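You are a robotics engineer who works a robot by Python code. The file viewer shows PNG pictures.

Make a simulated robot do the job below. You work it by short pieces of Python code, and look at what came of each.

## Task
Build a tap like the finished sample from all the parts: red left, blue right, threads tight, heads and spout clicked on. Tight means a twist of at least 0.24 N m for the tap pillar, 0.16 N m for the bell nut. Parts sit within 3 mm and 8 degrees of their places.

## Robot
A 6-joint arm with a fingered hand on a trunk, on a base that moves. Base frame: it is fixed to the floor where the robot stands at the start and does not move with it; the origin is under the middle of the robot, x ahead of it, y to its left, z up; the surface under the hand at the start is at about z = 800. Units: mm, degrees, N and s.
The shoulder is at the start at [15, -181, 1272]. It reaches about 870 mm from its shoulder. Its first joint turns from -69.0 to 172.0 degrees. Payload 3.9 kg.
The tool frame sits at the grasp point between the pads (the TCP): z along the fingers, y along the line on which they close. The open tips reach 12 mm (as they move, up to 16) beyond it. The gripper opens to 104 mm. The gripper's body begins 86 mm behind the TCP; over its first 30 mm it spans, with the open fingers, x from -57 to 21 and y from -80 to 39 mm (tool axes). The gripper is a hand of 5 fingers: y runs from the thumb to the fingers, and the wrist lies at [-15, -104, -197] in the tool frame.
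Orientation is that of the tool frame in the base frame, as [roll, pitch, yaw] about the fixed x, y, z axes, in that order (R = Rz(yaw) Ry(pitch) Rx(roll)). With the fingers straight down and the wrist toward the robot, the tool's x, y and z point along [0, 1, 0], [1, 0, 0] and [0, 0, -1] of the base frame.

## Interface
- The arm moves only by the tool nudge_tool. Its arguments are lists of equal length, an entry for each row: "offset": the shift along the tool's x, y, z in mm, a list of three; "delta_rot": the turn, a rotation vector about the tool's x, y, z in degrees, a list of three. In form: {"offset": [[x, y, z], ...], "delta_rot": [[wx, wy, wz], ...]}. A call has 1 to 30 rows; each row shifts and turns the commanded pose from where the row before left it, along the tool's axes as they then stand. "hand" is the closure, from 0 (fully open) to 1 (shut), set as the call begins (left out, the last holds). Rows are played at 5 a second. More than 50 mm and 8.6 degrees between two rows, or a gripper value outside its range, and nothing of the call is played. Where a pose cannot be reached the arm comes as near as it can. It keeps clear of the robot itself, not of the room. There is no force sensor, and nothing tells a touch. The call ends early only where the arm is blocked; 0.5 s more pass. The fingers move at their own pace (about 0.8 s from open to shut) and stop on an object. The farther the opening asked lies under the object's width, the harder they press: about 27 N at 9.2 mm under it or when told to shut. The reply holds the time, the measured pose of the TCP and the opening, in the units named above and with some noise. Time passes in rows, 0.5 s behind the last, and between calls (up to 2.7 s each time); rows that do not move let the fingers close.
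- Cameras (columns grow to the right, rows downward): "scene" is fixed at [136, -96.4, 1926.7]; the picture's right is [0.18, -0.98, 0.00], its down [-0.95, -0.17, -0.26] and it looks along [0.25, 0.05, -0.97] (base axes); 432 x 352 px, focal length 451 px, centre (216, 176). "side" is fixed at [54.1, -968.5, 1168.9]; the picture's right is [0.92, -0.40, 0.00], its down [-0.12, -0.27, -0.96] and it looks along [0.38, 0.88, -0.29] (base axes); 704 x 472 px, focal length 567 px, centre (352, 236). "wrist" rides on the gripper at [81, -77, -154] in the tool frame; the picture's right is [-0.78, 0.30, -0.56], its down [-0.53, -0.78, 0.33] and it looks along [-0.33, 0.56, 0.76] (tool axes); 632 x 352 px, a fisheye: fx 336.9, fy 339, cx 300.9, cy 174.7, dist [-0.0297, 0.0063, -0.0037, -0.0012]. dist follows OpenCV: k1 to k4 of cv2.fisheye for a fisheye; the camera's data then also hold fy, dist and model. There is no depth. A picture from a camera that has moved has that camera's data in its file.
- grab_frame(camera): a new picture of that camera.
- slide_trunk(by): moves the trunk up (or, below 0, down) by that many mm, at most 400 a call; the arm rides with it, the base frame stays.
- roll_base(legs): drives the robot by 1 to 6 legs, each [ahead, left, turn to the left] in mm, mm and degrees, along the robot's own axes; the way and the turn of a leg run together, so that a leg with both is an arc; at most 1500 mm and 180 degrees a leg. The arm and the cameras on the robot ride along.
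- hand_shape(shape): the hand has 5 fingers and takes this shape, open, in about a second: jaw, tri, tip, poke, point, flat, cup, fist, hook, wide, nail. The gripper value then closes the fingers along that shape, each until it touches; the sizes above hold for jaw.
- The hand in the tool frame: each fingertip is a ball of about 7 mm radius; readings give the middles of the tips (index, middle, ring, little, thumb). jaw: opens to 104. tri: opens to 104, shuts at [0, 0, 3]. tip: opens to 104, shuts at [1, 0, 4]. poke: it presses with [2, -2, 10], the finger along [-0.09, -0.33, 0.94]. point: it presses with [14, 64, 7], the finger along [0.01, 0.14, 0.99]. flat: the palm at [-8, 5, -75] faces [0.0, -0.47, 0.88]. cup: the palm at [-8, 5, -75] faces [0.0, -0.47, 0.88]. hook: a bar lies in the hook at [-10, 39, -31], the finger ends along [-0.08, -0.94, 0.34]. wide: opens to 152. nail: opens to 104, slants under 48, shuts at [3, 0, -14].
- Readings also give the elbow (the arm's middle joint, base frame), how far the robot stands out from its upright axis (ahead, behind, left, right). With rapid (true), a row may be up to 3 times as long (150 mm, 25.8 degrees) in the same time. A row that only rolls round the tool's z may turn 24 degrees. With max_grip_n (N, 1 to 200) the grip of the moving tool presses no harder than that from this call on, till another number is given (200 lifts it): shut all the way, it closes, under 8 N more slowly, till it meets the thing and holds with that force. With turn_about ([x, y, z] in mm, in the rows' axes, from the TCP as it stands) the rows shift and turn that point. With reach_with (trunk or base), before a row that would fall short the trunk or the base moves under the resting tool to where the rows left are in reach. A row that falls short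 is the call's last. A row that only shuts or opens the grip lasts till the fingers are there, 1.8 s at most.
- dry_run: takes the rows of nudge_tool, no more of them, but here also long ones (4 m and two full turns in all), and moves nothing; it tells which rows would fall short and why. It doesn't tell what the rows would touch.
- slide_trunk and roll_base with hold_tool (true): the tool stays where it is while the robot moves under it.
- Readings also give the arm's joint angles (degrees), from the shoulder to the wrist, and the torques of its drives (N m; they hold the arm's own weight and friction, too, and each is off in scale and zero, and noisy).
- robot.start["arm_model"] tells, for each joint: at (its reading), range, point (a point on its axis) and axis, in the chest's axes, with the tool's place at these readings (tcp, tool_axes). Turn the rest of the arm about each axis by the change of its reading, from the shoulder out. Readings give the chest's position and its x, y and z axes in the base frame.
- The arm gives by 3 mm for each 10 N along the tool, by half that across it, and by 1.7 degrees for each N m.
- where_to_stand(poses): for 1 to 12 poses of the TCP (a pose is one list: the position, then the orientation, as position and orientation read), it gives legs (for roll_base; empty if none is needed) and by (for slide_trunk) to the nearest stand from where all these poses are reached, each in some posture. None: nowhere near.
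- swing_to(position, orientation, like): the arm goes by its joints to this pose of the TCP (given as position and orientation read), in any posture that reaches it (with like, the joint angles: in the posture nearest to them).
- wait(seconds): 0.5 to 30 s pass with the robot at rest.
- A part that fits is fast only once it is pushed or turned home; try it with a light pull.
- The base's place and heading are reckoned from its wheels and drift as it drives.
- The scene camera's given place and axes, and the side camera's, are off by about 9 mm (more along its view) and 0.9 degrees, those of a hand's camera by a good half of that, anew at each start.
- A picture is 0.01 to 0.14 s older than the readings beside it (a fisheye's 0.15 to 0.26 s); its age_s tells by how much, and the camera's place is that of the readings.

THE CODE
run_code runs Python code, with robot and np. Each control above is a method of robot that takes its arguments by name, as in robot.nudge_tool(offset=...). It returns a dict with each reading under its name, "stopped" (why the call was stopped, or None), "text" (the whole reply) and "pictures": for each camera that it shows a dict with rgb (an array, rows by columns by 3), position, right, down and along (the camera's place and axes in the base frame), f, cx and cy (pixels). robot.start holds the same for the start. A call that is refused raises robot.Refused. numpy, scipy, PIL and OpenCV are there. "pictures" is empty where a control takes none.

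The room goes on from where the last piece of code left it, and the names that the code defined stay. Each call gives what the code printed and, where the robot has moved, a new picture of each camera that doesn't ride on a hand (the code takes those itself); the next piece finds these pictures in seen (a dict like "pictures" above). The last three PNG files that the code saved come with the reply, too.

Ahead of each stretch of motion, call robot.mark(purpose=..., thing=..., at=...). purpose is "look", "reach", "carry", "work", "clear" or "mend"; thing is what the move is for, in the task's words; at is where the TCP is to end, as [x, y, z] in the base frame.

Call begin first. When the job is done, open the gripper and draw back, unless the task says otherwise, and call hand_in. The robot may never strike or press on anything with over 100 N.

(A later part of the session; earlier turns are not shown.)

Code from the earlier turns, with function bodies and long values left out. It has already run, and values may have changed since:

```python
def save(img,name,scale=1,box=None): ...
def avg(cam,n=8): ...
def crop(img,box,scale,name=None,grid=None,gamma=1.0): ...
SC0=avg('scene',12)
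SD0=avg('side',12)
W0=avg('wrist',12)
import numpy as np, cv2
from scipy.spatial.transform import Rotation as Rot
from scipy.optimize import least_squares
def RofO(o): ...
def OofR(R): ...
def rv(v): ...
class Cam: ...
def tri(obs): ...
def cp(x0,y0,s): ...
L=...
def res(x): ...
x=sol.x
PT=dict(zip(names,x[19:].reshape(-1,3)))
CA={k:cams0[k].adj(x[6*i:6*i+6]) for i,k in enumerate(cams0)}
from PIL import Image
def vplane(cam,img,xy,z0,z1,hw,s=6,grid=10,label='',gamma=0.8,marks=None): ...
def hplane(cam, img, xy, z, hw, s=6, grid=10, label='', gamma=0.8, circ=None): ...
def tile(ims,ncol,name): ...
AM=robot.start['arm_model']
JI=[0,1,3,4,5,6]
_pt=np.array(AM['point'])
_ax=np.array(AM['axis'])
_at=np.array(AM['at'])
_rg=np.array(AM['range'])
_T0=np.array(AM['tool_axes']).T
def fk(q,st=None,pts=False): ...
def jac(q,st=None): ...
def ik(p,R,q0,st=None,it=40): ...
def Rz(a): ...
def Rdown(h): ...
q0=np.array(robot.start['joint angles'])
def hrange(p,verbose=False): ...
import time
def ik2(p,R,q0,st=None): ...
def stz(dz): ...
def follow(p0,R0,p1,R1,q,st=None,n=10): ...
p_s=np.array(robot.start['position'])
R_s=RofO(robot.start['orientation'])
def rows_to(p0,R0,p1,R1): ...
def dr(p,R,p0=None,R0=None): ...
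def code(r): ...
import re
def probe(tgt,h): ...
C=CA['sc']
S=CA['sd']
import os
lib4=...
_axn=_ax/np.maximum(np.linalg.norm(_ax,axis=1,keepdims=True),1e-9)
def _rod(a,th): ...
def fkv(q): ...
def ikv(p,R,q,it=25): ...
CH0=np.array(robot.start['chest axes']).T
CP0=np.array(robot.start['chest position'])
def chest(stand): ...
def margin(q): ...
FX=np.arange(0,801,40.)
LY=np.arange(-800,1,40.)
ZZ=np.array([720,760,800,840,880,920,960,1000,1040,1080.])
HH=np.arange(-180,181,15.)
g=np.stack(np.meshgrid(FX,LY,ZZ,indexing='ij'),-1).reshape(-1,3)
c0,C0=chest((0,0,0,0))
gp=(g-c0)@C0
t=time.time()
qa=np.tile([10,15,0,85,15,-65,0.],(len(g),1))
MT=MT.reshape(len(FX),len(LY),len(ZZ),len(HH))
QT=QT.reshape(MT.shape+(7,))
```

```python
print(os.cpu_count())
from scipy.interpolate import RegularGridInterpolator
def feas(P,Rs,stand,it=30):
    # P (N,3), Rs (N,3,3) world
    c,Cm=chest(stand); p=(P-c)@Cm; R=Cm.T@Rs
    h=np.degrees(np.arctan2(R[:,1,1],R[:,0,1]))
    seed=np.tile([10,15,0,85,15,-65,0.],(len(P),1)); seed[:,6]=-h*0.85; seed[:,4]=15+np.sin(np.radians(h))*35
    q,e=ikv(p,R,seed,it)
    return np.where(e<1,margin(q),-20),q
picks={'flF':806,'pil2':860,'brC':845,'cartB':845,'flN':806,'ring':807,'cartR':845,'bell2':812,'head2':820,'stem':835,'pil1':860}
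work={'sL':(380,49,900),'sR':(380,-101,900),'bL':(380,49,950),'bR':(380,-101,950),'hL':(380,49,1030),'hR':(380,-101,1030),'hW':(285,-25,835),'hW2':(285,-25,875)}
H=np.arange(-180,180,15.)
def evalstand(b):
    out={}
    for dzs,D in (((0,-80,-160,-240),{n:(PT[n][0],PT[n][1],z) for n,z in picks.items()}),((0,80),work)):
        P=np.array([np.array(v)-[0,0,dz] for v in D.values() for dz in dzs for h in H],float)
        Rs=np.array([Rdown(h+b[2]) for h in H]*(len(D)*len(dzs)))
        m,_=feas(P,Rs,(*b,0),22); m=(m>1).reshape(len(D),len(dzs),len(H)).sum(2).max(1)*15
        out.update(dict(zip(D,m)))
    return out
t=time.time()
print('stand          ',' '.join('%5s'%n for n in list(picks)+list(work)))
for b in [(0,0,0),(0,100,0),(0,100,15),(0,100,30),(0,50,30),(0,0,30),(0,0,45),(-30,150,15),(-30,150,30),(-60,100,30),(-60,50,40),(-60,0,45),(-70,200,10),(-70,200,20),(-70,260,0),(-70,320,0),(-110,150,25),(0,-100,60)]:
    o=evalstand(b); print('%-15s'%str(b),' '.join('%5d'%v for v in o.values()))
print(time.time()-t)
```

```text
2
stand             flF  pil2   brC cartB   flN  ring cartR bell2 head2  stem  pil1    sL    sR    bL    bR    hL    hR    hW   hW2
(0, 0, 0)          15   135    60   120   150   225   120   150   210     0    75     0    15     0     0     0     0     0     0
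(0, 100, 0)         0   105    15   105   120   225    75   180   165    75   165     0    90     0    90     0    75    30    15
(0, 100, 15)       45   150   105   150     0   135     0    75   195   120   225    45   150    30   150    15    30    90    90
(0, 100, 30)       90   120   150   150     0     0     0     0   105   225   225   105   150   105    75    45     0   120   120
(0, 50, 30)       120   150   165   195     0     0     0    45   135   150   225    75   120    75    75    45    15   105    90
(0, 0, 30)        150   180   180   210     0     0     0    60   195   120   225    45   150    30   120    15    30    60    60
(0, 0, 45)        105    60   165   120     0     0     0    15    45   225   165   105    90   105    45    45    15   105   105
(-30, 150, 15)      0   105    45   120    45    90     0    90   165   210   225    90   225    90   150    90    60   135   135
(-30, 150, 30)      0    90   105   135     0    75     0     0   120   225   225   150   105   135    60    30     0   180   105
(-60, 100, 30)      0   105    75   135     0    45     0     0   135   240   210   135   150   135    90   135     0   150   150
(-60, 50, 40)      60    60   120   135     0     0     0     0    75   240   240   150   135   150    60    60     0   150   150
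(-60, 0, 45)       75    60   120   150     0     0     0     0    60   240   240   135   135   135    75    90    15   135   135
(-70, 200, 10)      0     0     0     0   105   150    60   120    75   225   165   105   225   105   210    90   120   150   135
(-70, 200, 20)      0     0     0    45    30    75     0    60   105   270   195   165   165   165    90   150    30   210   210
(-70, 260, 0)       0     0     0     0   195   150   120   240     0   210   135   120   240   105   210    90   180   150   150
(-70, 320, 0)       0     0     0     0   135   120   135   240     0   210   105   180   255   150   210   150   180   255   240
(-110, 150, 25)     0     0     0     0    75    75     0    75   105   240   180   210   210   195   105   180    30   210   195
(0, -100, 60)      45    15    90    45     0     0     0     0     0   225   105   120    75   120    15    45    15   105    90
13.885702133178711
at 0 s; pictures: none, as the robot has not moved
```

```python
robot.mark(purpose='reach',thing='flange',at=[262,-392,815])
r=robot.hand_shape(shape='tri')
def show(r,keys=('time_s','position','orientation','width','fingertips','joint angles','joint torques','chest position','stopped')):
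    for k in keys: print(k,r.get(k))
show(r)
W1=avg('wrist',3); SD1=avg('side',3)
crop(W1['rgb'],(0,0,632,352),2,'a.png'); crop(SD1['rgb'],(370,0,560,190),6,'b.png',10,gamma=0.7)
print(S.atz(np.array([381,420.]),800),S.atz(np.array([381,420.]),830))
```

```text
time_s 0.9
position [458.0, -369.8, 1065.8]
orientation [-179.9, -0.2, 90.0]
width 101.9
fingertips [[8.0, 57.8, 2.6], [-8.7, 59.2, 3.8], [-24.5, -7.3, -52.2], [-36.7, -8.8, -56.6], [-0.2, -59.0, 2.1]]
joint angles [17.8, 51.9, 0.0, 124.7, 47.6, -92.6, 26.6]
joint torques [12.05, 10.4, 0.11, 4.54, -1.06, 0.61, 0.11]
chest position [-24.5, -6.2, 1271.8]
stopped None
[ 294.12 -492.11  800.  ] [ 274.58 -530.85  830.  ]
at 1 s; pictures: scene, side, a.png, b.png
```

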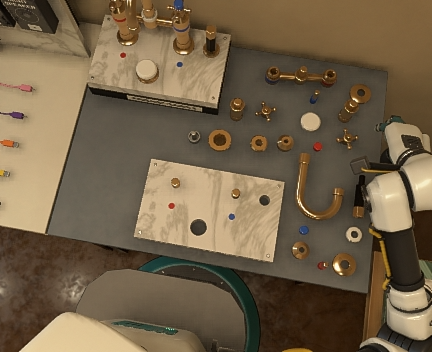

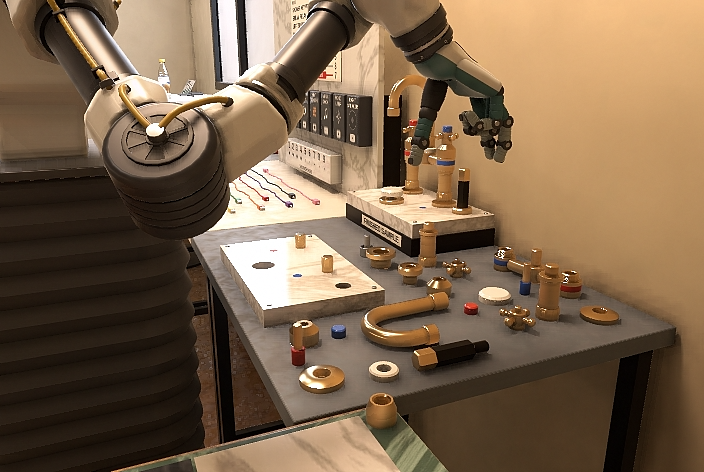

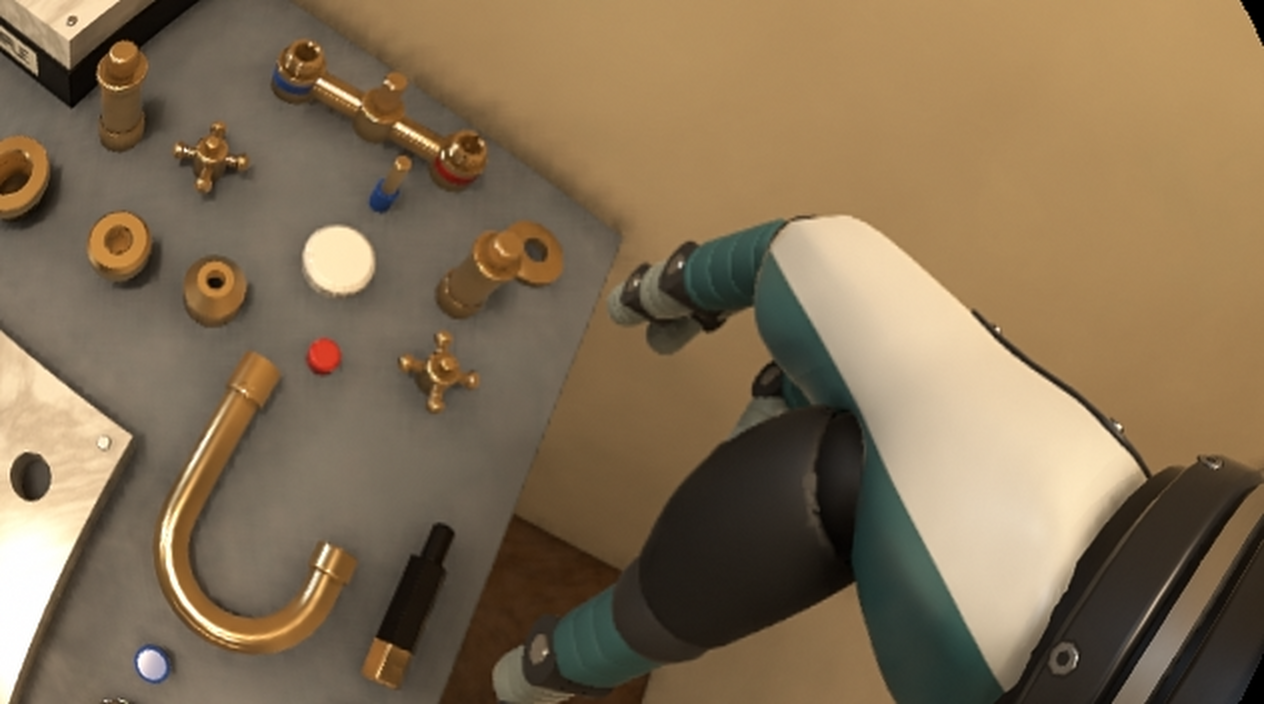

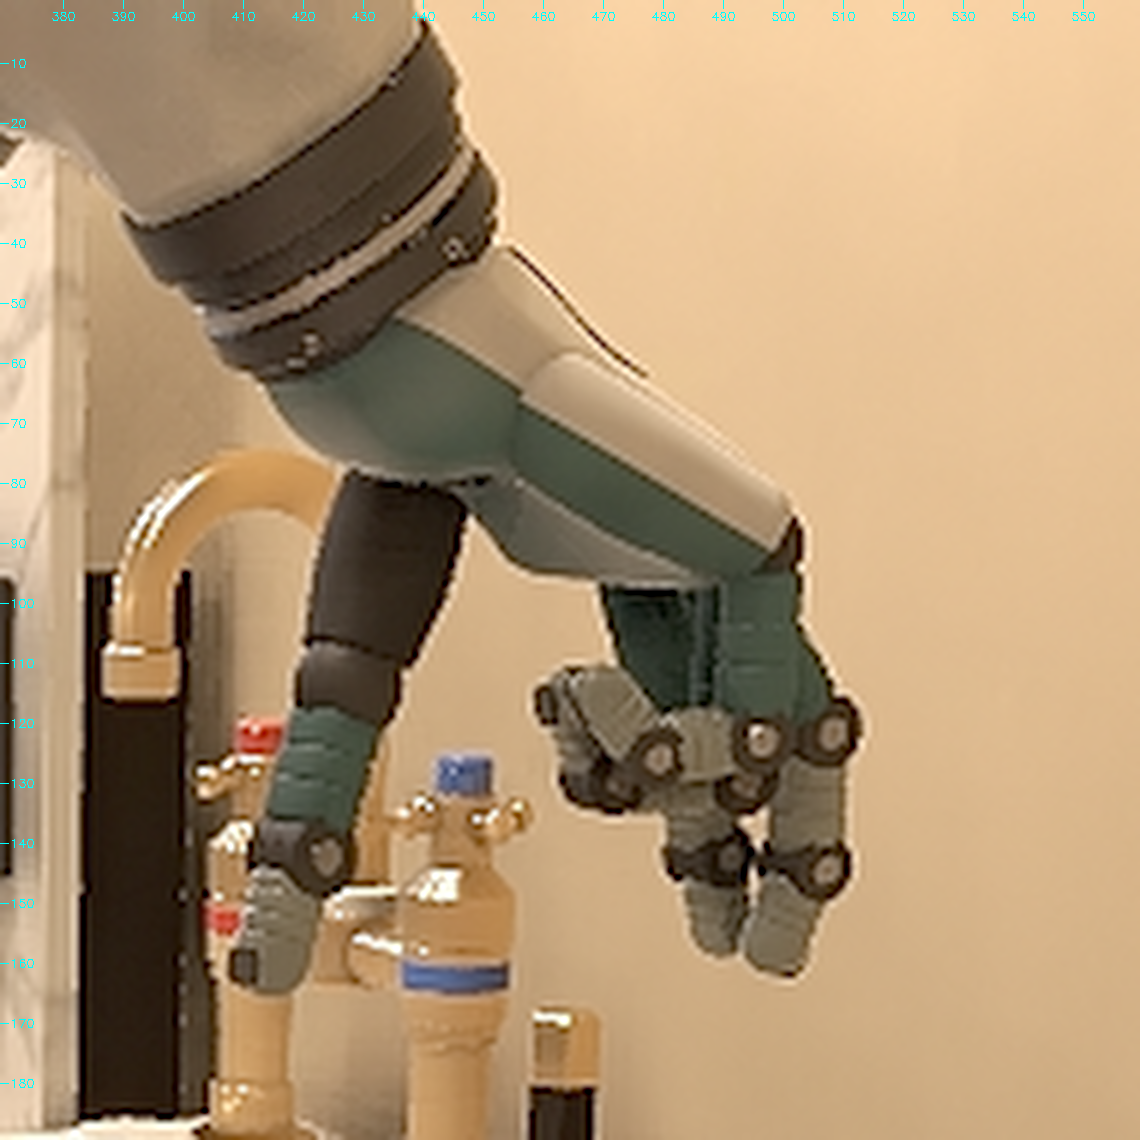

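```python
def hs(P,stand,tilt=None,step=10,mm=1):
    H=np.arange(-180,180,step); Rs=np.array([Rdown(h) if tilt is None else Rdown(h)@tilt for h in H])
    m,q=feas(np.tile(np.array(P,float),(len(H),1)),Rs,stand,40)
    ok=m>mm; out=[]; i=0
    while i<len(H):
        if ok[i]:
            j=i
            while j+1<len(H) and ok[j+1]: j+=1
            out.append((int(H[i]),int(H[j]))); i=j
        i+=1
    return out
for dz in (0,80):
  for z in (808,850,900,940):
    print(dz,z,hs([262,-392,z],(0,0,0,dz)),hs([330,-392,z],(0,0,0,dz)),hs([400,-380,z],(0,0,0,dz)))
for st in [(0,100,15),(0,100,25),(0,70,25),(-30,150,15),(-20,130,20)]:
    print(st,'studR',hs([380,-101,850],(*st,80)),hs([380,-101,900],(*st,80)),hs([380,-101,960],(*st,80)),'pil2',hs([651,-349,860],(*st,-80)),hs([651,-349,860],(*st,-160)),'flF',hs([721,-385,808],(*st,-160)),hs([721,-385,808],(*st,-240)))
```

```text
0 808 [(-110, -10), (90, 130)] [(-110, 110)] [(-120, 110)]
0 850 [(-100, -40), (110, 130)] [(-100, -10), (70, 110)] [(-110, 100)]
0 900 [(-80, -60), (130, 130)] [(-80, -30), (90, 110)] [(-90, 100)]
0 940 [(-70, -70), (140, 140)] [(-70, -50), (100, 110)] [(-80, -10), (50, 100)]
80 808 [(-130, 130)] [(-140, 130)] [(-180, 140)]
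80 850 [(-120, 130)] [(-120, 120)] [(-140, 110)]
80 900 [(-100, -20), (90, 130)] [(-110, 110)] [(-120, 100)]
80 940 [(-90, -40), (110, 130)] [(-100, -20), (70, 110)] [(-100, 100)]
(0, 100, 15) studR [(-10, 130)] [(-10, 130)] [(-20, 40), (80, 130)] pil2 [(-90, 40)] [(-100, 40)] flF [(-30, -20)] [(-50, -10)]
(0, 100, 25) studR [(-90, 150)] [(-80, 30), (110, 150)] [(-70, 0), (140, 150)] pil2 [(-110, -30), (30, 50)] [(-110, -50), (40, 50)] flF [(-60, 0)] [(-70, 10)]
(0, 70, 25) studR [(-100, -100), (-20, 150)] [(-20, 70), (90, 150)] [(-20, 20), (130, 150)] pil2 [(-110, -20), (30, 60)] [(-120, -40), (50, 60)] flF [(-70, 10)] [(-70, 20)]
(-30, 150, 15) studR [(-110, 130)] [(-90, 130)] [(-80, 10), (90, 130)] pil2 [(-60, 0)] [(-70, 10)] flF [] []
(-20, 130, 20) studR [(-100, 140)] [(-90, 50), (80, 140)] [(-70, 0), (110, 140)] pil2 [(-80, 20)] [(-90, 30)] flF [] []
at 1 s; pictures: none, as the robot has not moved
```

```python
lib5=r'''
class St: pass
G=globals().get('G') or St()
if not hasattr(G,'log'): G.log=[]; G.views=[]
def upd(r,reset=False,tag=''):
    G.r=r; G.p=np.array(r['position'],float); G.R=RofO(r['orientation'])
    G.log.append({k:v for k,v in r.items() if k not in('pictures','text')}|{'tag':tag})
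    if reset: G.pc=G.p.copy(); G.Rc=G.R.copy()
def heading(R): return np.degrees(np.arctan2(R[1,1],R[0,1]))
def brief(r=None):
    r=r or G.r; R=RofO(r['orientation'])
    print('t',r['time_s'],'p',r['position'],'h %.1f'%heading(R),'z-ax',R[:,2].round(3).tolist(),'w',r['width'],'| p-cmd',(np.array(r['position'])-G.pc).round(1),'rot',np.degrees(Rot.from_matrix(R@G.Rc.T).as_rotvec()).round(2),'|',r['stopped'] or '', r.get('fell short','') or '')
def _slerp(Ra,Rb,t): return Rot.from_rotvec(Rot.from_matrix(Rb@Ra.T).as_rotvec()*t).as_matrix()@Ra
def plan(wps,v=42,w=7.5,blend=30,ramp=2.0,start=None,vend=None):
    W=[start or (G.pc,G.Rc)]+[(np.array(p,float),R) for p,R in wps]
    def lerp(a,b,t): return (a[0]+(b[0]-a[0])*t,_slerp(a[1],b[1],t))
    def dist(a,b): return max(np.linalg.norm(b[0]-a[0]),np.degrees(Rot.from_matrix(b[1]@a[1].T).magnitude())*v/w,1e-6)
    D=[W[0]]; cur=W[0]
    for i in range(1,len(W)):
        if i<len(W)-1:
            d0=dist(W[i-1],W[i]); d1=dist(W[i],W[i+1]); b=min(blend,d0*0.5,d1*0.5)
            a=lerp(W[i],W[i-1],b/d0); c=lerp(W[i],W[i+1],b/d1)
            D+=[lerp(cur,a,t) for t in np.linspace(0,1,21)[1:]]
            D+=[lerp(lerp(a,W[i],t),lerp(W[i],c,t),t) for t in np.linspace(0,1,11)[1:]]; cur=c
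        else: D+=[lerp(cur,W[i],t) for t in np.linspace(0,1,21)[1:]]
    s=np.r_[0,np.cumsum([dist(D[i],D[i+1]) for i in range(len(D)-1)])]/v
    T=s[-1]; N=max(1,int(np.ceil(T-1e-6)))
    while True:
        k=np.arange(N)+0.5; prof=np.minimum(1,np.minimum(k,N-k)/ramp) if ramp else np.ones(N)
        if prof.sum()>=T-1e-6: break
        N+=1
    ss=np.cumsum(prof)/prof.sum()*T; out=[]
    for x in ss:
        i=min(np.searchsorted(s,x,side='right')-1,len(D)-2); out.append(lerp(D[i],D[i+1],min(1,(x-s[i])/(s[i+1]-s[i]))))
    return out
def rows(poses,start=None):
    p,R=start or (G.pc,G.Rc); O=[];Dr=[]
    for p1,R1 in poses:
        O.append((R.T@(p1-p)).round(4).tolist()); Dr.append(np.degrees(Rot.from_matrix(R.T@R1).as_rotvec()).round(4).tolist()); p,R=p1,R1
    return O,Dr
def check(poses):
    ps=poses if len(poses)<=30 else [poses[int(round(i))] for i in np.linspace(0,len(poses)-1,30)]
    O,Dr=rows(ps); r=robot.dry_run(offset=O,delta_rot=Dr); t=r.get('would fall short')
    return None if (t is None or 'row' not in str(t) or str(t).startswith('no')) else t
def play(poses,hand=None,grip=None,tag='',chk=True,quiet=False):
    if chk:
        t=check(poses)
        if t: raise RuntimeError('dry run: '+t)
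    for i in range(0,len(poses),30):
        ps=poses[i:i+30]; O,Dr=rows(ps); kw={}
        if hand is not None and i==0: kw['hand']=float(hand); G.hand=hand
        if grip is not None and i==0: kw['max_grip_n']=grip
        r=robot.nudge_tool(offset=O,delta_rot=Dr,**kw)
        G.pc,G.Rc=ps[-1][0].copy(),ps[-1][1].copy(); upd(r,tag=tag)
        if r['stopped']:
            print(r['text']); G.pc=G.p.copy(); G.Rc=G.R.copy(); raise RuntimeError('stopped: '+str(r['stopped']))
    if not quiet: brief()
    return r
def move(wps,hand=None,grip=None,tag='',chk=True,quiet=False,**kw): return play(plan(wps,**kw),hand,grip,tag,chk,quiet)
def grip(hand,n=None,rows_=1): return play([(G.pc,G.Rc)]*rows_,hand,n,'grip',False)
def look(tag='',n=3):
    q=avg('wrist',n); q.pop('f32'); q['tag']=tag; q['r']={k:v for k,v in G.r.items() if k not in('pictures','text')}; G.views.append(q); G.v=q
    return q
'''
open('lib5.py','w').write(lib5); exec(lib5)
upd(r,True)
W0['tag']='start'; W0['r']={k:v for k,v in robot.start.items() if k not in('pictures','text')}; G.views.append(W0)
r=robot.slide_trunk(by=75,hold_tool=True); upd(r,True); print(r['text'])
P=plan([([425,-380,960],Rdown(-15))]); print(len(P),check(P))
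```

```text
time_s: 2.7
position: [458.6, -370.5, 1065.3]
orientation: [-179.9, -0.2, 90.0]
width: 101.9
shape: tri
fingertips: [[8.0, 57.8, 2.6], [-8.7, 59.2, 3.8], [-25.0, -7.7, -54.9], [-36.4, -7.9, -61.9], [0.3, -60.4, 1.9]]
joint angles: [9.4, 44.2, 0.0, 120.3, 38.2, -85.5, 20.6]
joint torques: [12.0, 9.5, 0.04, 6.2, -1.01, 0.62, 0.15]
elbow: [78.6, -411.2, 1115.9]
trunk travel left (down, up): [-450.0, 7.0]
robot x, y, heading: [0.8, 3.8, 0.1]
stands out: [535.0, 284.0, 284.0, 494.0]
chest position: [-30.2, -5.2, 1344.8]
chest axes: [[1.0, 0.0, -0.0009], [0.0, 1.0, 0.0035], [0.0009, -0.0035, 1.0]]
5 None
at 3 s; pictures: scene, side
```

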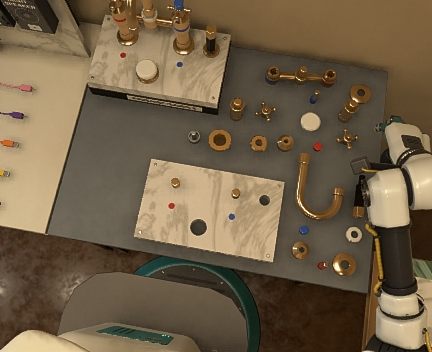

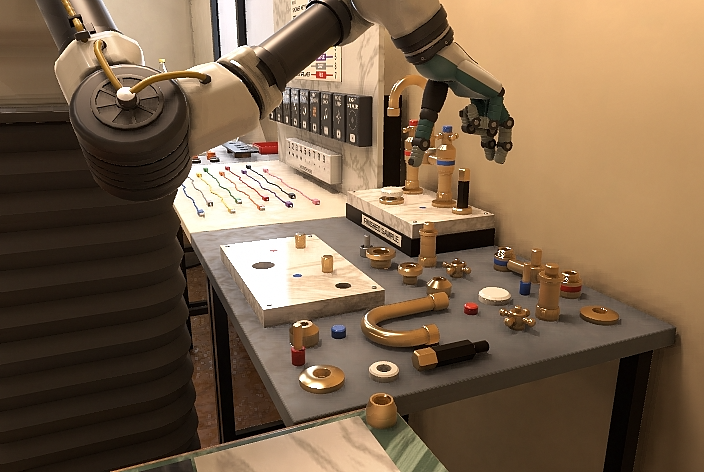

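```python
P1=plan([([400,-378,965],Rdown(-14))]); P2=plan([([262,-392,868],Rdown(-32))],start=P1[-1])
print(check(P1+P2))
play(P1,hand=0.3); V1=look('way1'); s1_=avg('side',3); print(G.r['fingertips'])
play(P2); V2=look('above flN'); s2_=avg('side',3); print(G.r['text'])
G.sides=[(G.log[-2],s1_),(G.log[-1],s2_)]
crop(V1['rgb'],(0,0,632,352),2,'a.png',20); crop(V2['rgb'],(0,0,632,352),2,'b.png',20)
```

```text
None
t 5.0 p [400.0, -374.7, 965.1] h -13.8 z-ax [0.003, -0.008, -1.0] w 72.6 | p-cmd [0.  3.3 0.1] rot [-0.46 -0.2   0.2 ] |  
[[8.7, 43.2, 3.8], [-9.0, 44.0, 3.7], [-25.4, -7.1, -54.8], [-36.4, -7.9, -61.9], [0.8, -44.0, 2.6]]
t 7.0 p [260.6, -392.5, 868.6] h -31.8 z-ax [0.007, -0.002, -1.0] w 72.6 | p-cmd [-1.4 -0.5  0.6] rot [-0.13 -0.39  0.2 ] |  
time_s: 7.0
position: [260.6, -392.5, 868.6]
orientation: [179.6, -0.1, 58.2]
width: 72.6
shape: tri
fingertips: [[8.7, 43.2, 3.8], [-9.0, 44.0, 3.7], [-25.4, -7.1, -54.8], [-36.4, -7.9, -61.9], [0.8, -44.0, 2.6]]
joint angles: [-40.5, 38.1, 0.0, 122.3, -6.0, -56.7, 65.9]
joint torques: [0.05, 7.3, -0.05, 7.03, -1.18, 0.28, 0.16]
elbow: [-136.6, -387.8, 1126.8]
joints allow a turn about the tool's z of: [80.0, -80.0]
trunk travel left (down, up): [-450.0, 7.0]
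robot x, y, heading: [0.8, 3.8, 0.1]
stands out: [323.0, 284.0, 284.0, 465.0]
chest position: [-31.1, -5.2, 1344.2]
chest axes: [[1.0, 0.0, 0.0005], [0.0, 1.0, 0.0033], [-0.0005, -0.0033, 1.0]]
at 7 s; pictures: scene, side, a.png, b.png
```

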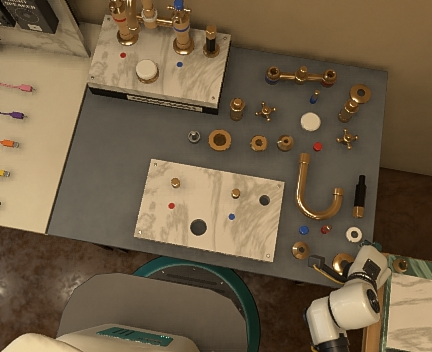

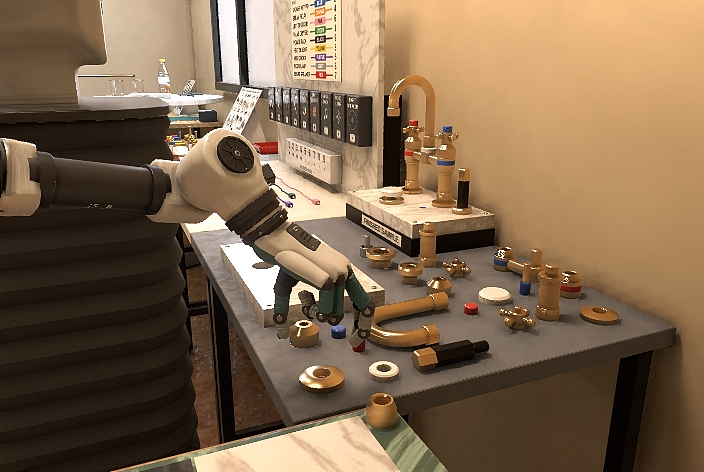

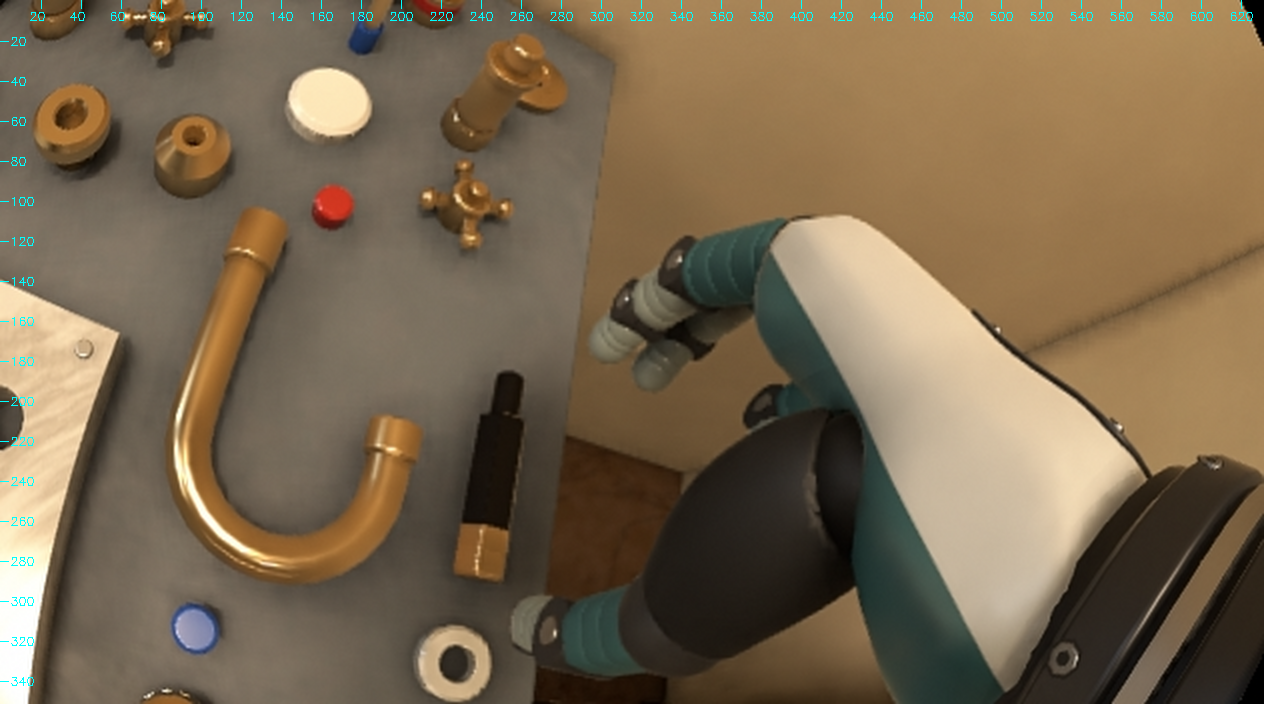

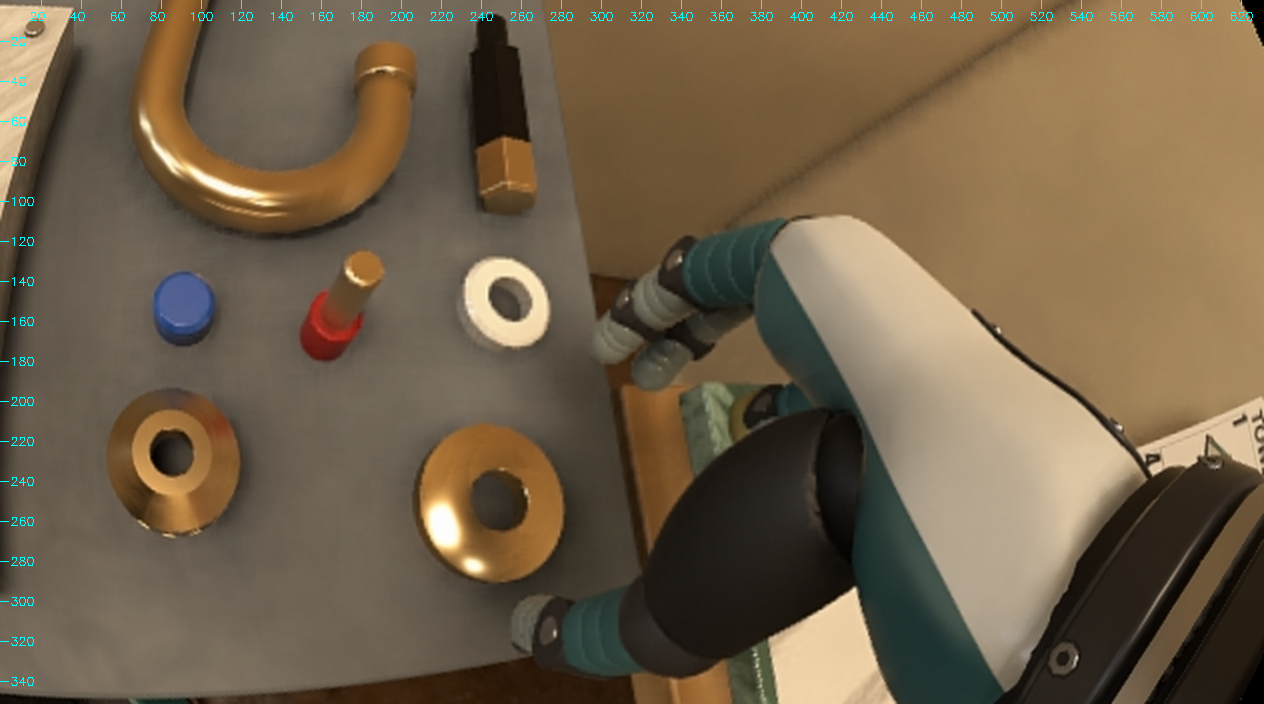

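```python
SC2=avg('scene',6)
tile([crop(SD0['rgb'],(250,270,450,410),4),crop(s1_['rgb'],(250,270,450,410),4),crop(s2_['rgb'],(250,270,450,410),4)],2,'a.png')
d=np.abs(SC2['f32']-SC0['f32']).sum(2); Image.fromarray(cv2.resize(np.clip(d*2,0,255).astype(np.uint8),None,fx=3,fy=3,interpolation=cv2.INTER_NEAREST)).save('b.png')
crop(s2_['rgb'],(340,65,505,260),7,'c.png',10)
print(tri([(Cam(V2),np.array([182.,133])),(C,np.array([327.5,228.5]))]))
print([ (p.round(0).tolist()) for p,_ in P2])
```

```text
(array([ 335.99, -336.4 ,  835.54]), [array([-1.6, -0.3]), array([0.4, 0.2])])
[[393.0, -379.0, 960.0], [372.0, -381.0, 946.0], [345.0, -384.0, 926.0], [317.0, -386.0, 907.0], [290.0, -389.0, 887.0], [269.0, -391.0, 873.0], [262.0, -392.0, 868.0]]
at 7 s; pictures: a.png, b.png, c.png
```

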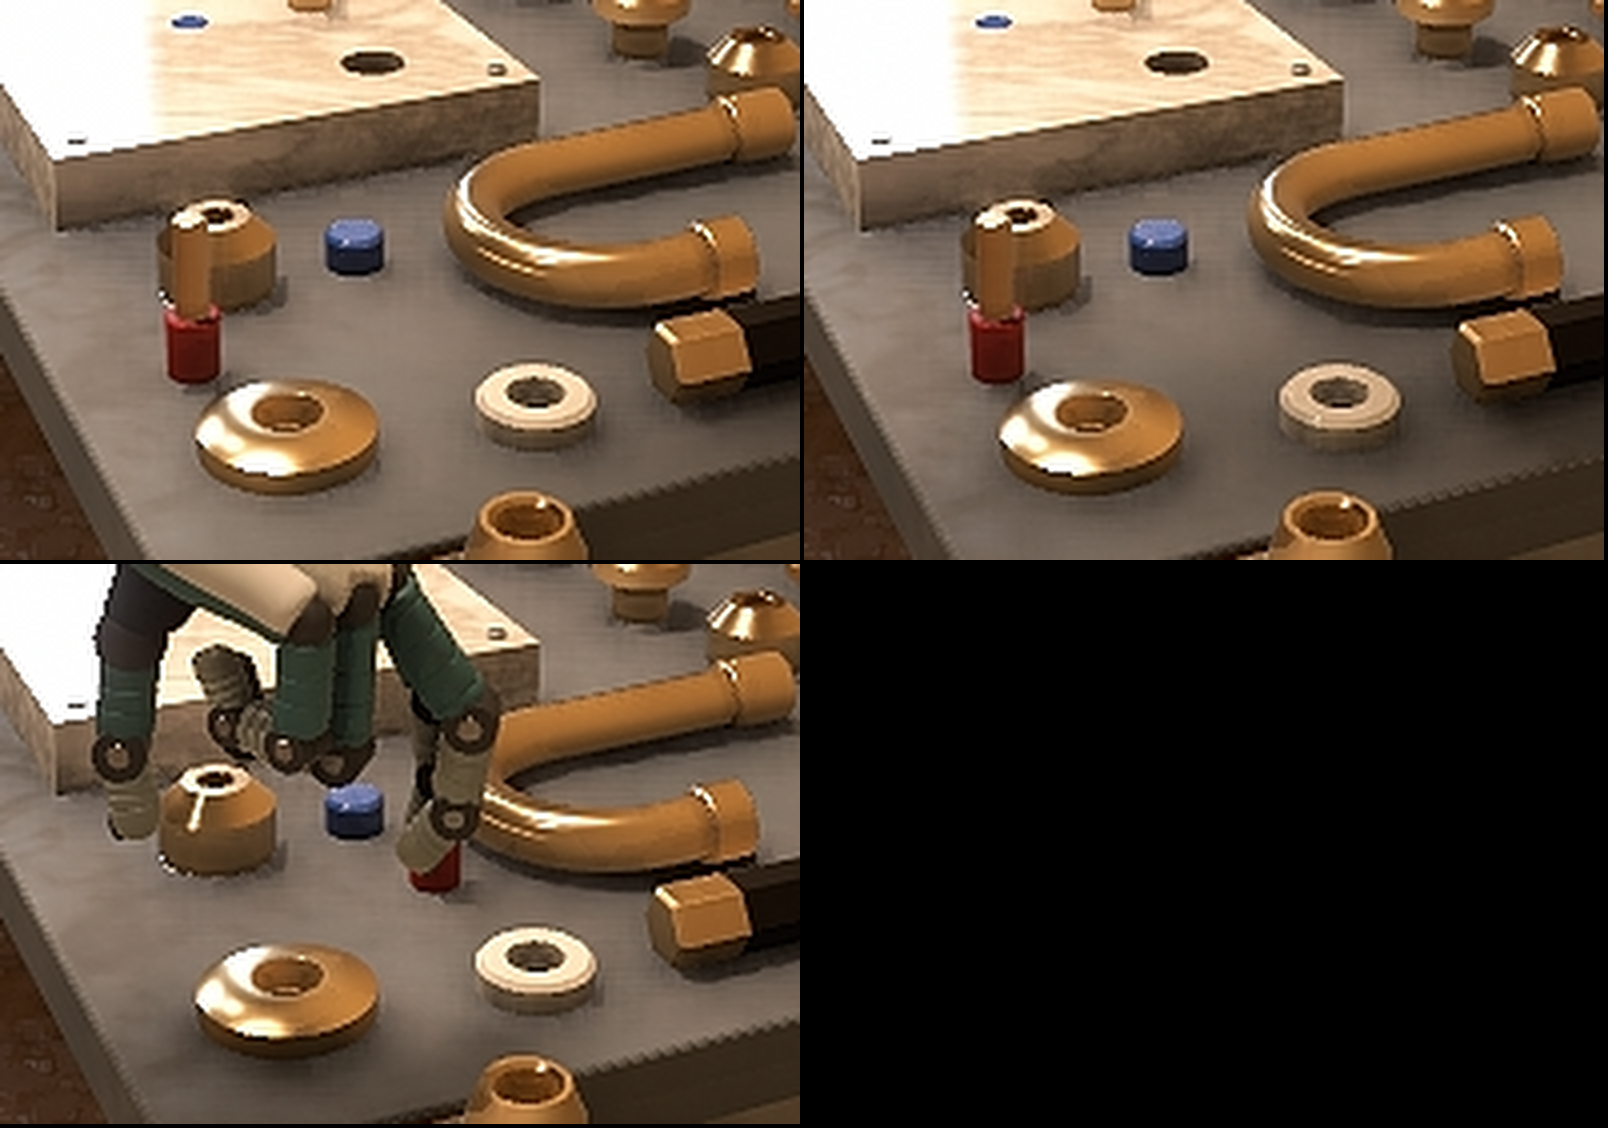

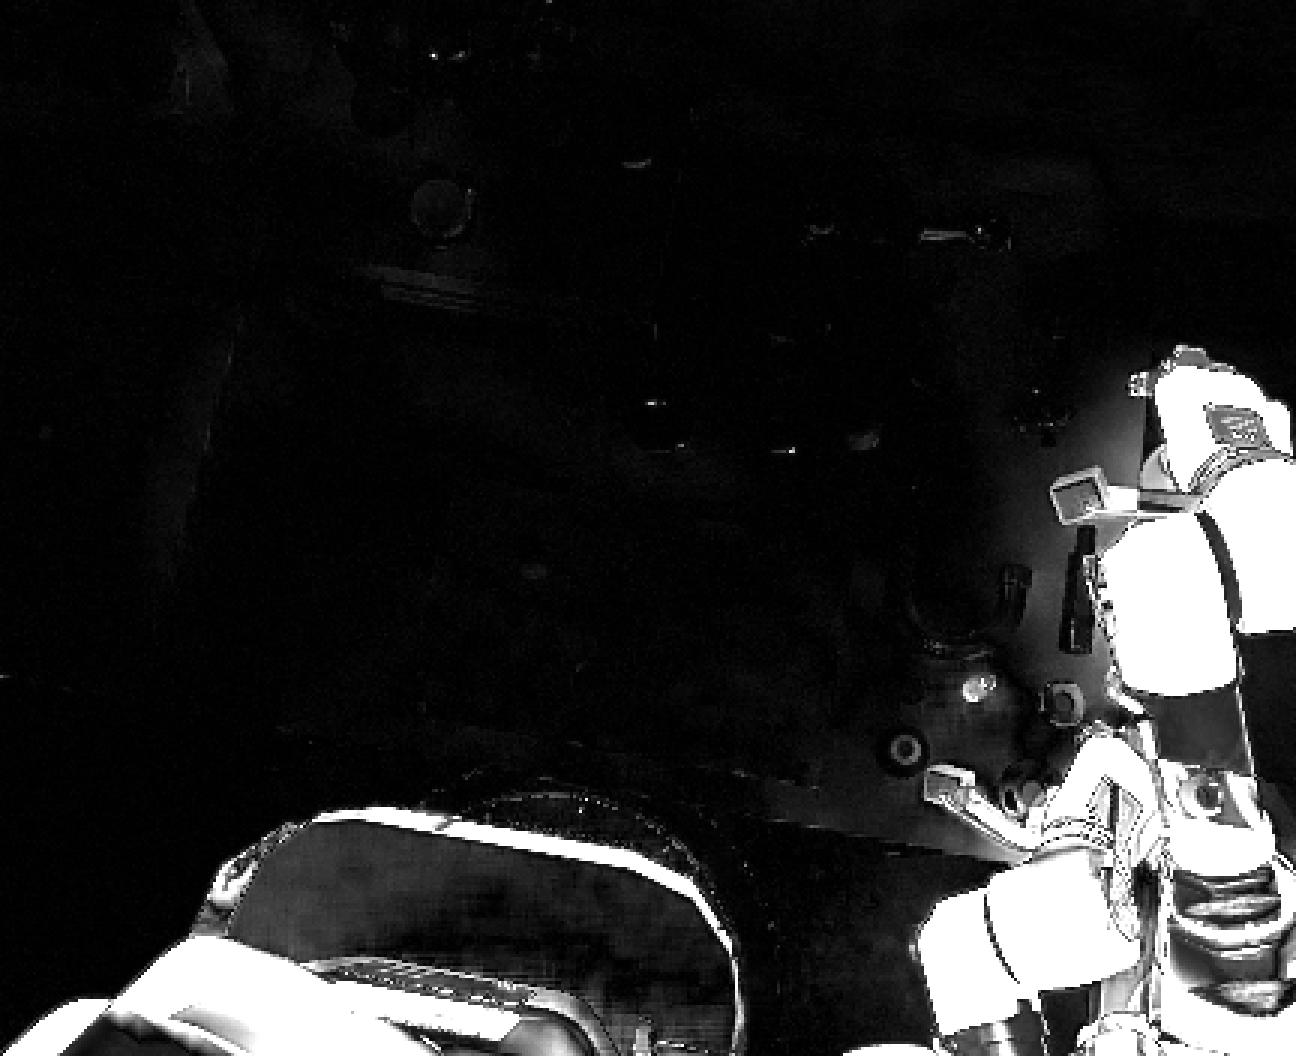

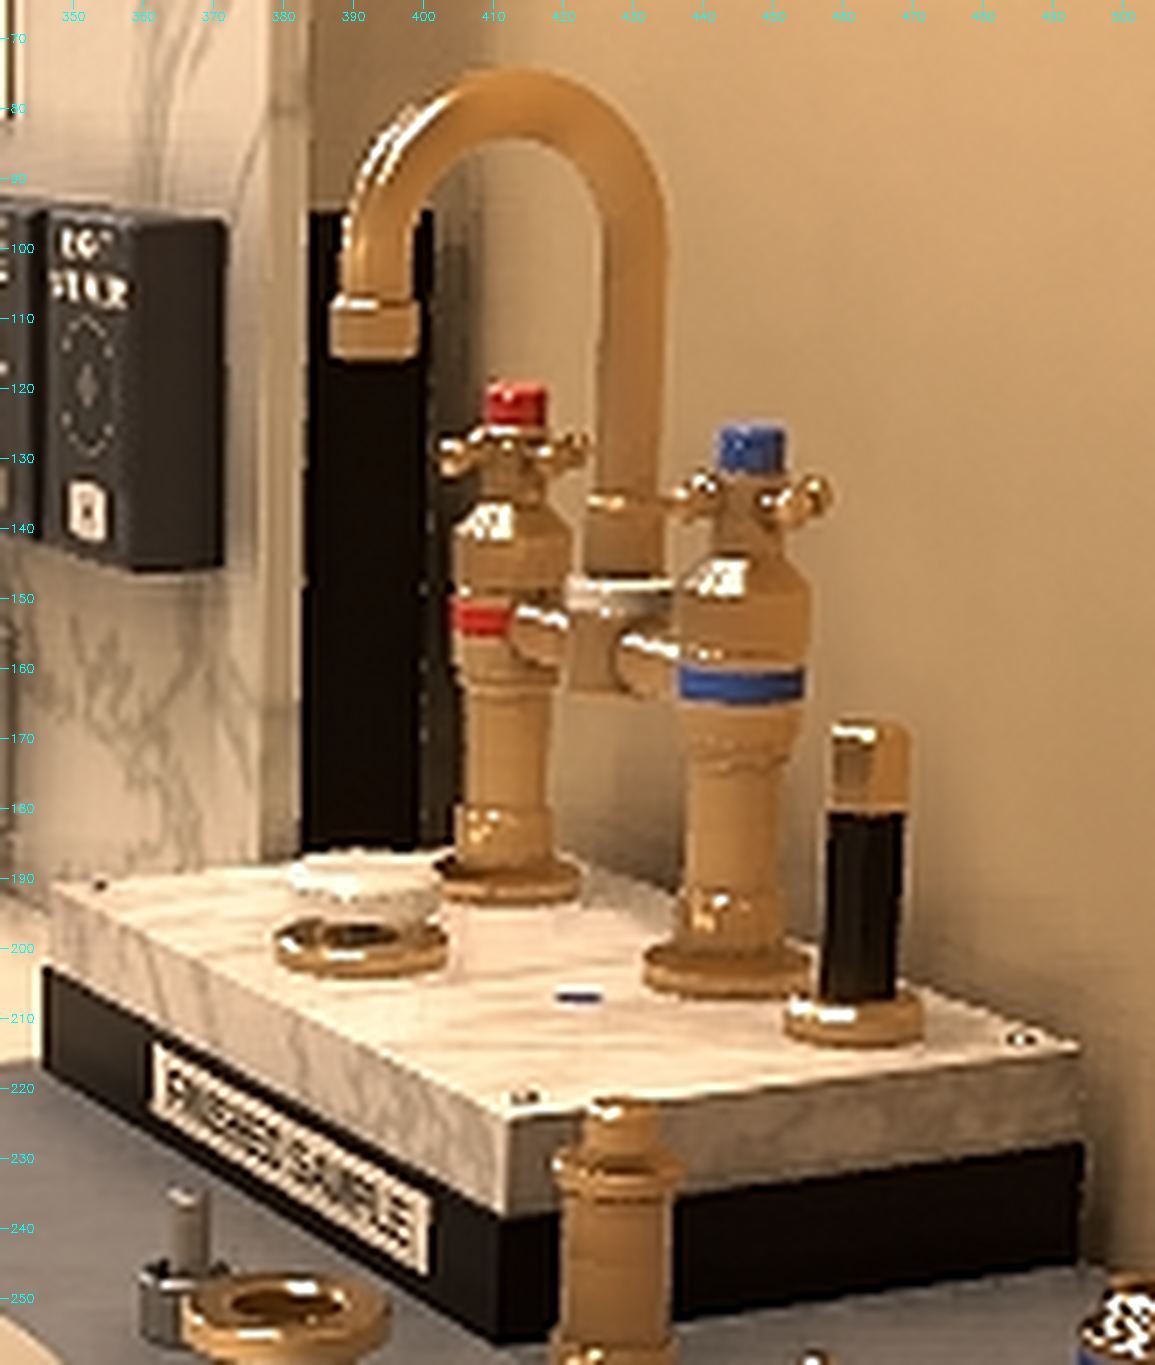

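```python
for v in G.views:
    c=Cam(v); R=RofO(v['r']['orientation']); p=np.array(v['r']['position'])
    print(v['tag'],R.T@(c.pos-p),(R.T@c.R).T.round(4).ravel())
lib6=r'''
from scipy.ndimage import map_coordinates, gaussian_filter1d
def samp(img,uv):
    uv=np.asarray(uv,np.float32); sh=uv.shape[:-1]
    o=cv2.remap(img.astype(np.float32),uv[...,0].reshape(sh[0],-1),uv[...,1].reshape(sh[0],-1),cv2.INTER_CUBIC,borderMode=cv2.BORDER_REPLICATE)
    return o.reshape(sh+(3,))
def fitcirc(cam,img,xy,z,r,search=3,free_r=True,arc=None,iters=3,pol=0):
    c=np.array(xy[:2],float); an=np.radians(np.arange(0,360,5.) if arc is None else np.arange(arc[0],arc[1],3.)); U=np.c_[np.cos(an),np.sin(an)]
    for it in range(iters):
        t=np.arange(-search,search+1e-6,0.1)
        P=c+U[:,None]*(r+t)[None,:,None]; uv=cam.proj(np.concatenate([P,np.full(P.shape[:2]+(1,),z)],-1))
        ok=((uv[...,0]>1)&(uv[...,0]<img.shape[1]-2)&(uv[...,1]>1)&(uv[...,1]<img.shape[0]-2)).all(1)
        g=gaussian_filter1d(samp(img,uv),2,axis=1,order=1,mode='nearest')
        m=np.linalg.norm(g,axis=2) if pol==0 else np.maximum(0,pol*g.sum(2))
        k=m.argmax(1); wgt=np.sqrt(np.minimum(m.max(1),np.median(m.max(1))*1.5)); ok&=(k>1)&(k<len(t)-2)
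        E=(c+U*(r+t[k])[:,None])[ok]; wg=wgt[ok]/wgt[ok].mean()
        f=lambda x:(np.linalg.norm(E-x[:2],axis=1)-(x[2] if free_r else r))*wg
        s=least_squares(f,np.r_[c,r],loss='cauchy',f_scale=0.3); c=s.x[:2]
        if free_r: r=s.x[2]
        search=max(1.2,search*0.6)
    return c,r,np.median(np.abs(s.fun))
'''
open('lib6.py','w').write(lib6); exec(lib6)
dW=x[12:18]
F={0:[('capB',9.5,812),('capR',9.5,812),('plug',24,811),('holeS',13,829.5),('bell1',10.5,828),('holder',9,831),('flF',11,812)],
   1:[('capB',9.5,812),('capR',9.5,812),('plug',24,811),('ring',9.7,810),('bell1',10.5,828),('holder',9,831),('pil2',9,884.5)],
   2:[('capB',9.5,812),('ring',9.7,810),('flN',11,812),('bell2',10.5,828),('bell2',5.5,828),('flN',28,806),('sFR',3.5,830.5)]}
ims=[]
for i in F:
    c=Cam(G.views[i]).adj(dW)
    for n,rr,z in F[i]:
        ims.append(hplane(c,G.views[i]['rgb'],PT[n],z,36,3,label='%d %s'%(i,n),circ=[rr]))
tile(ims,7,'a.png')
```

```text
start [  80.87  -77.   -154.06] [-0.77  0.3  -0.56 -0.54 -0.78  0.33 -0.34  0.56  0.76]
way1 [  81.58  -76.44 -154.98] [-0.78  0.3  -0.56 -0.53 -0.78  0.33 -0.34  0.55  0.76]
above flN [  81.62  -76.08 -154.29] [-0.78  0.3  -0.56 -0.53 -0.78  0.33 -0.33  0.56  0.76]
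at 7 s; pictures: a.png
```

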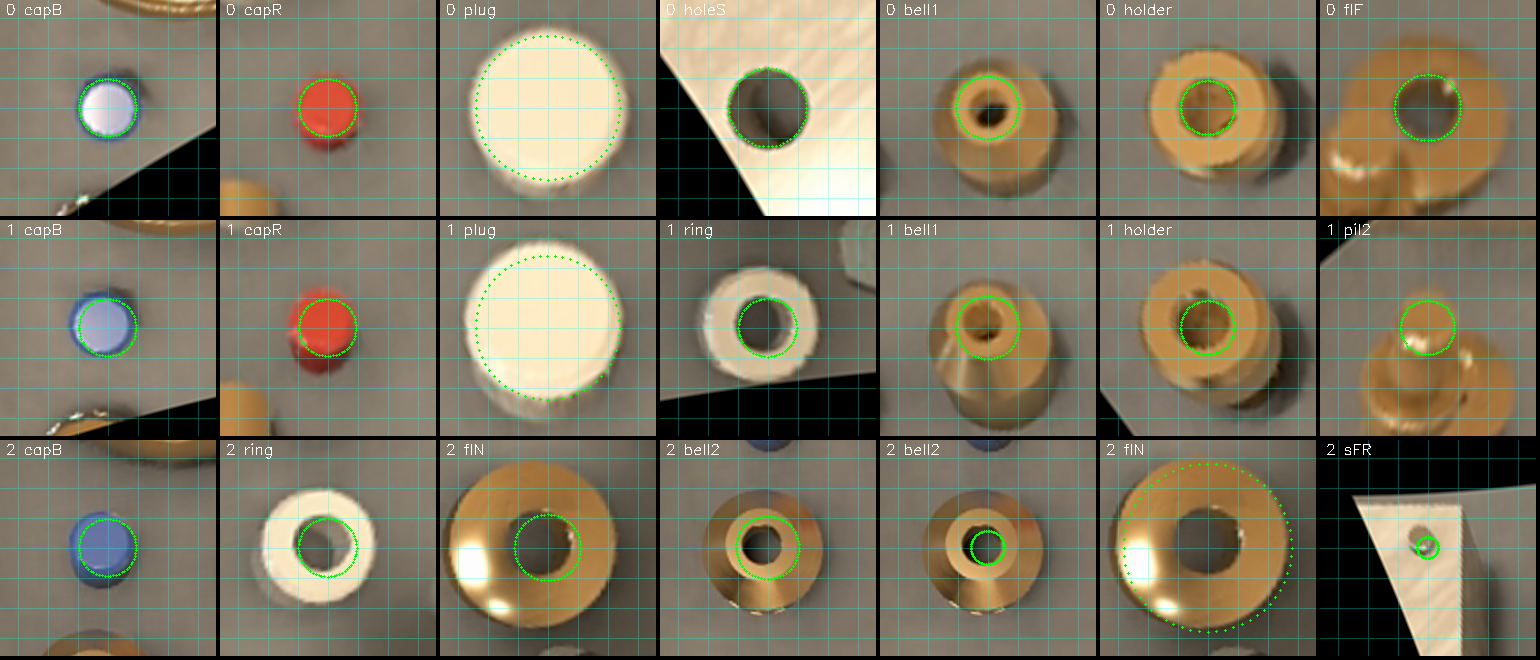

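```python
OBS={}  # name -> {camkey: uv}
for n in L:
    OBS[n]={(0 if k=='w0' else k):np.array(v) for k,v in L[n].items()}
OBS.pop('cartR')
init={0:[0,0],1:[1.5,1.7],2:[1.3,2.3]}
F={0:[('capB',10,811.5),('capR',10,811.5),('holeS',13.5,829.5),('bell1',11.5,828),('holder',9,831),('flF',11,812)],
   1:[('capB',10,811.5),('capR',10,811.5),('ring',10,810),('bell1',11.5,828),('holder',9,831),('pil2',9,884.5)],
   2:[('capB',8.5,812),('ring',10,810),('flN',11,812),('bell2',11.5,828),('sFR',3.8,830.5)]}
ims=[]
for i in F:
    c=Cam(G.views[i]).adj(dW); im=G.views[i]['rgb']
    for n,rr,z in F[i]:
        cc,r_,e=fitcirc(c,im,PT[n][:2]+init[i],z,rr,1.8)
        print(i,n,cc-PT[n][:2],round(r_,2),round(e,2))
        ims.append(hplane(c,im,cc,z,20,6,label='%d %s'%(i,n),circ=[r_],grid=0))
        OBS[n][i]=c.proj(np.r_[cc,z])
tile(ims,6,'a.png')
tile([crop(V1['rgb'],(20,150,80,200),8,grid=10),crop(V2['rgb'],(0,0,60,50),8,grid=10),crop(V2['rgb'],(150,115,210,185),8,grid=10)],3,'b.png')
crop(s2_['rgb'],(260,255,390,365),10,'c.png',10,gamma=.7)
```

```text
0 capB [-0.63 -0.12] 8.65 0.1
0 capR [ 0.09 -0.18] 10.82 0.35
0 holeS [-0.44 -0.13] 13.51 0.11
0 bell1 [-0.23 -0.18] 11.92 0.14
0 holder [0.06 0.1 ] 9.94 0.19
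0 flF [-0.29  0.12] 10.69 0.44
1 capB [0.94 2.28] 8.86 0.1
1 capR [2.45 1.9 ] 10.55 0.28
1 ring [1.25 1.4 ] 9.51 0.11
1 bell1 [1.98 1.89] 12.02 0.17
1 holder [1.54 1.58] 8.83 0.24
1 pil2 [2.12 0.68] 9.75 0.28
2 capB [1.97 2.29] 9.0 0.13
2 ring [1.61 1.97] 9.51 0.19
2 flN [1.66 3.32] 11.01 0.22
2 bell2 [1.14 2.08] 12.06 0.05
2 sFR [2.32 2.18] 4.77 0.22
at 7 s; pictures: a.png, b.png, c.png
```

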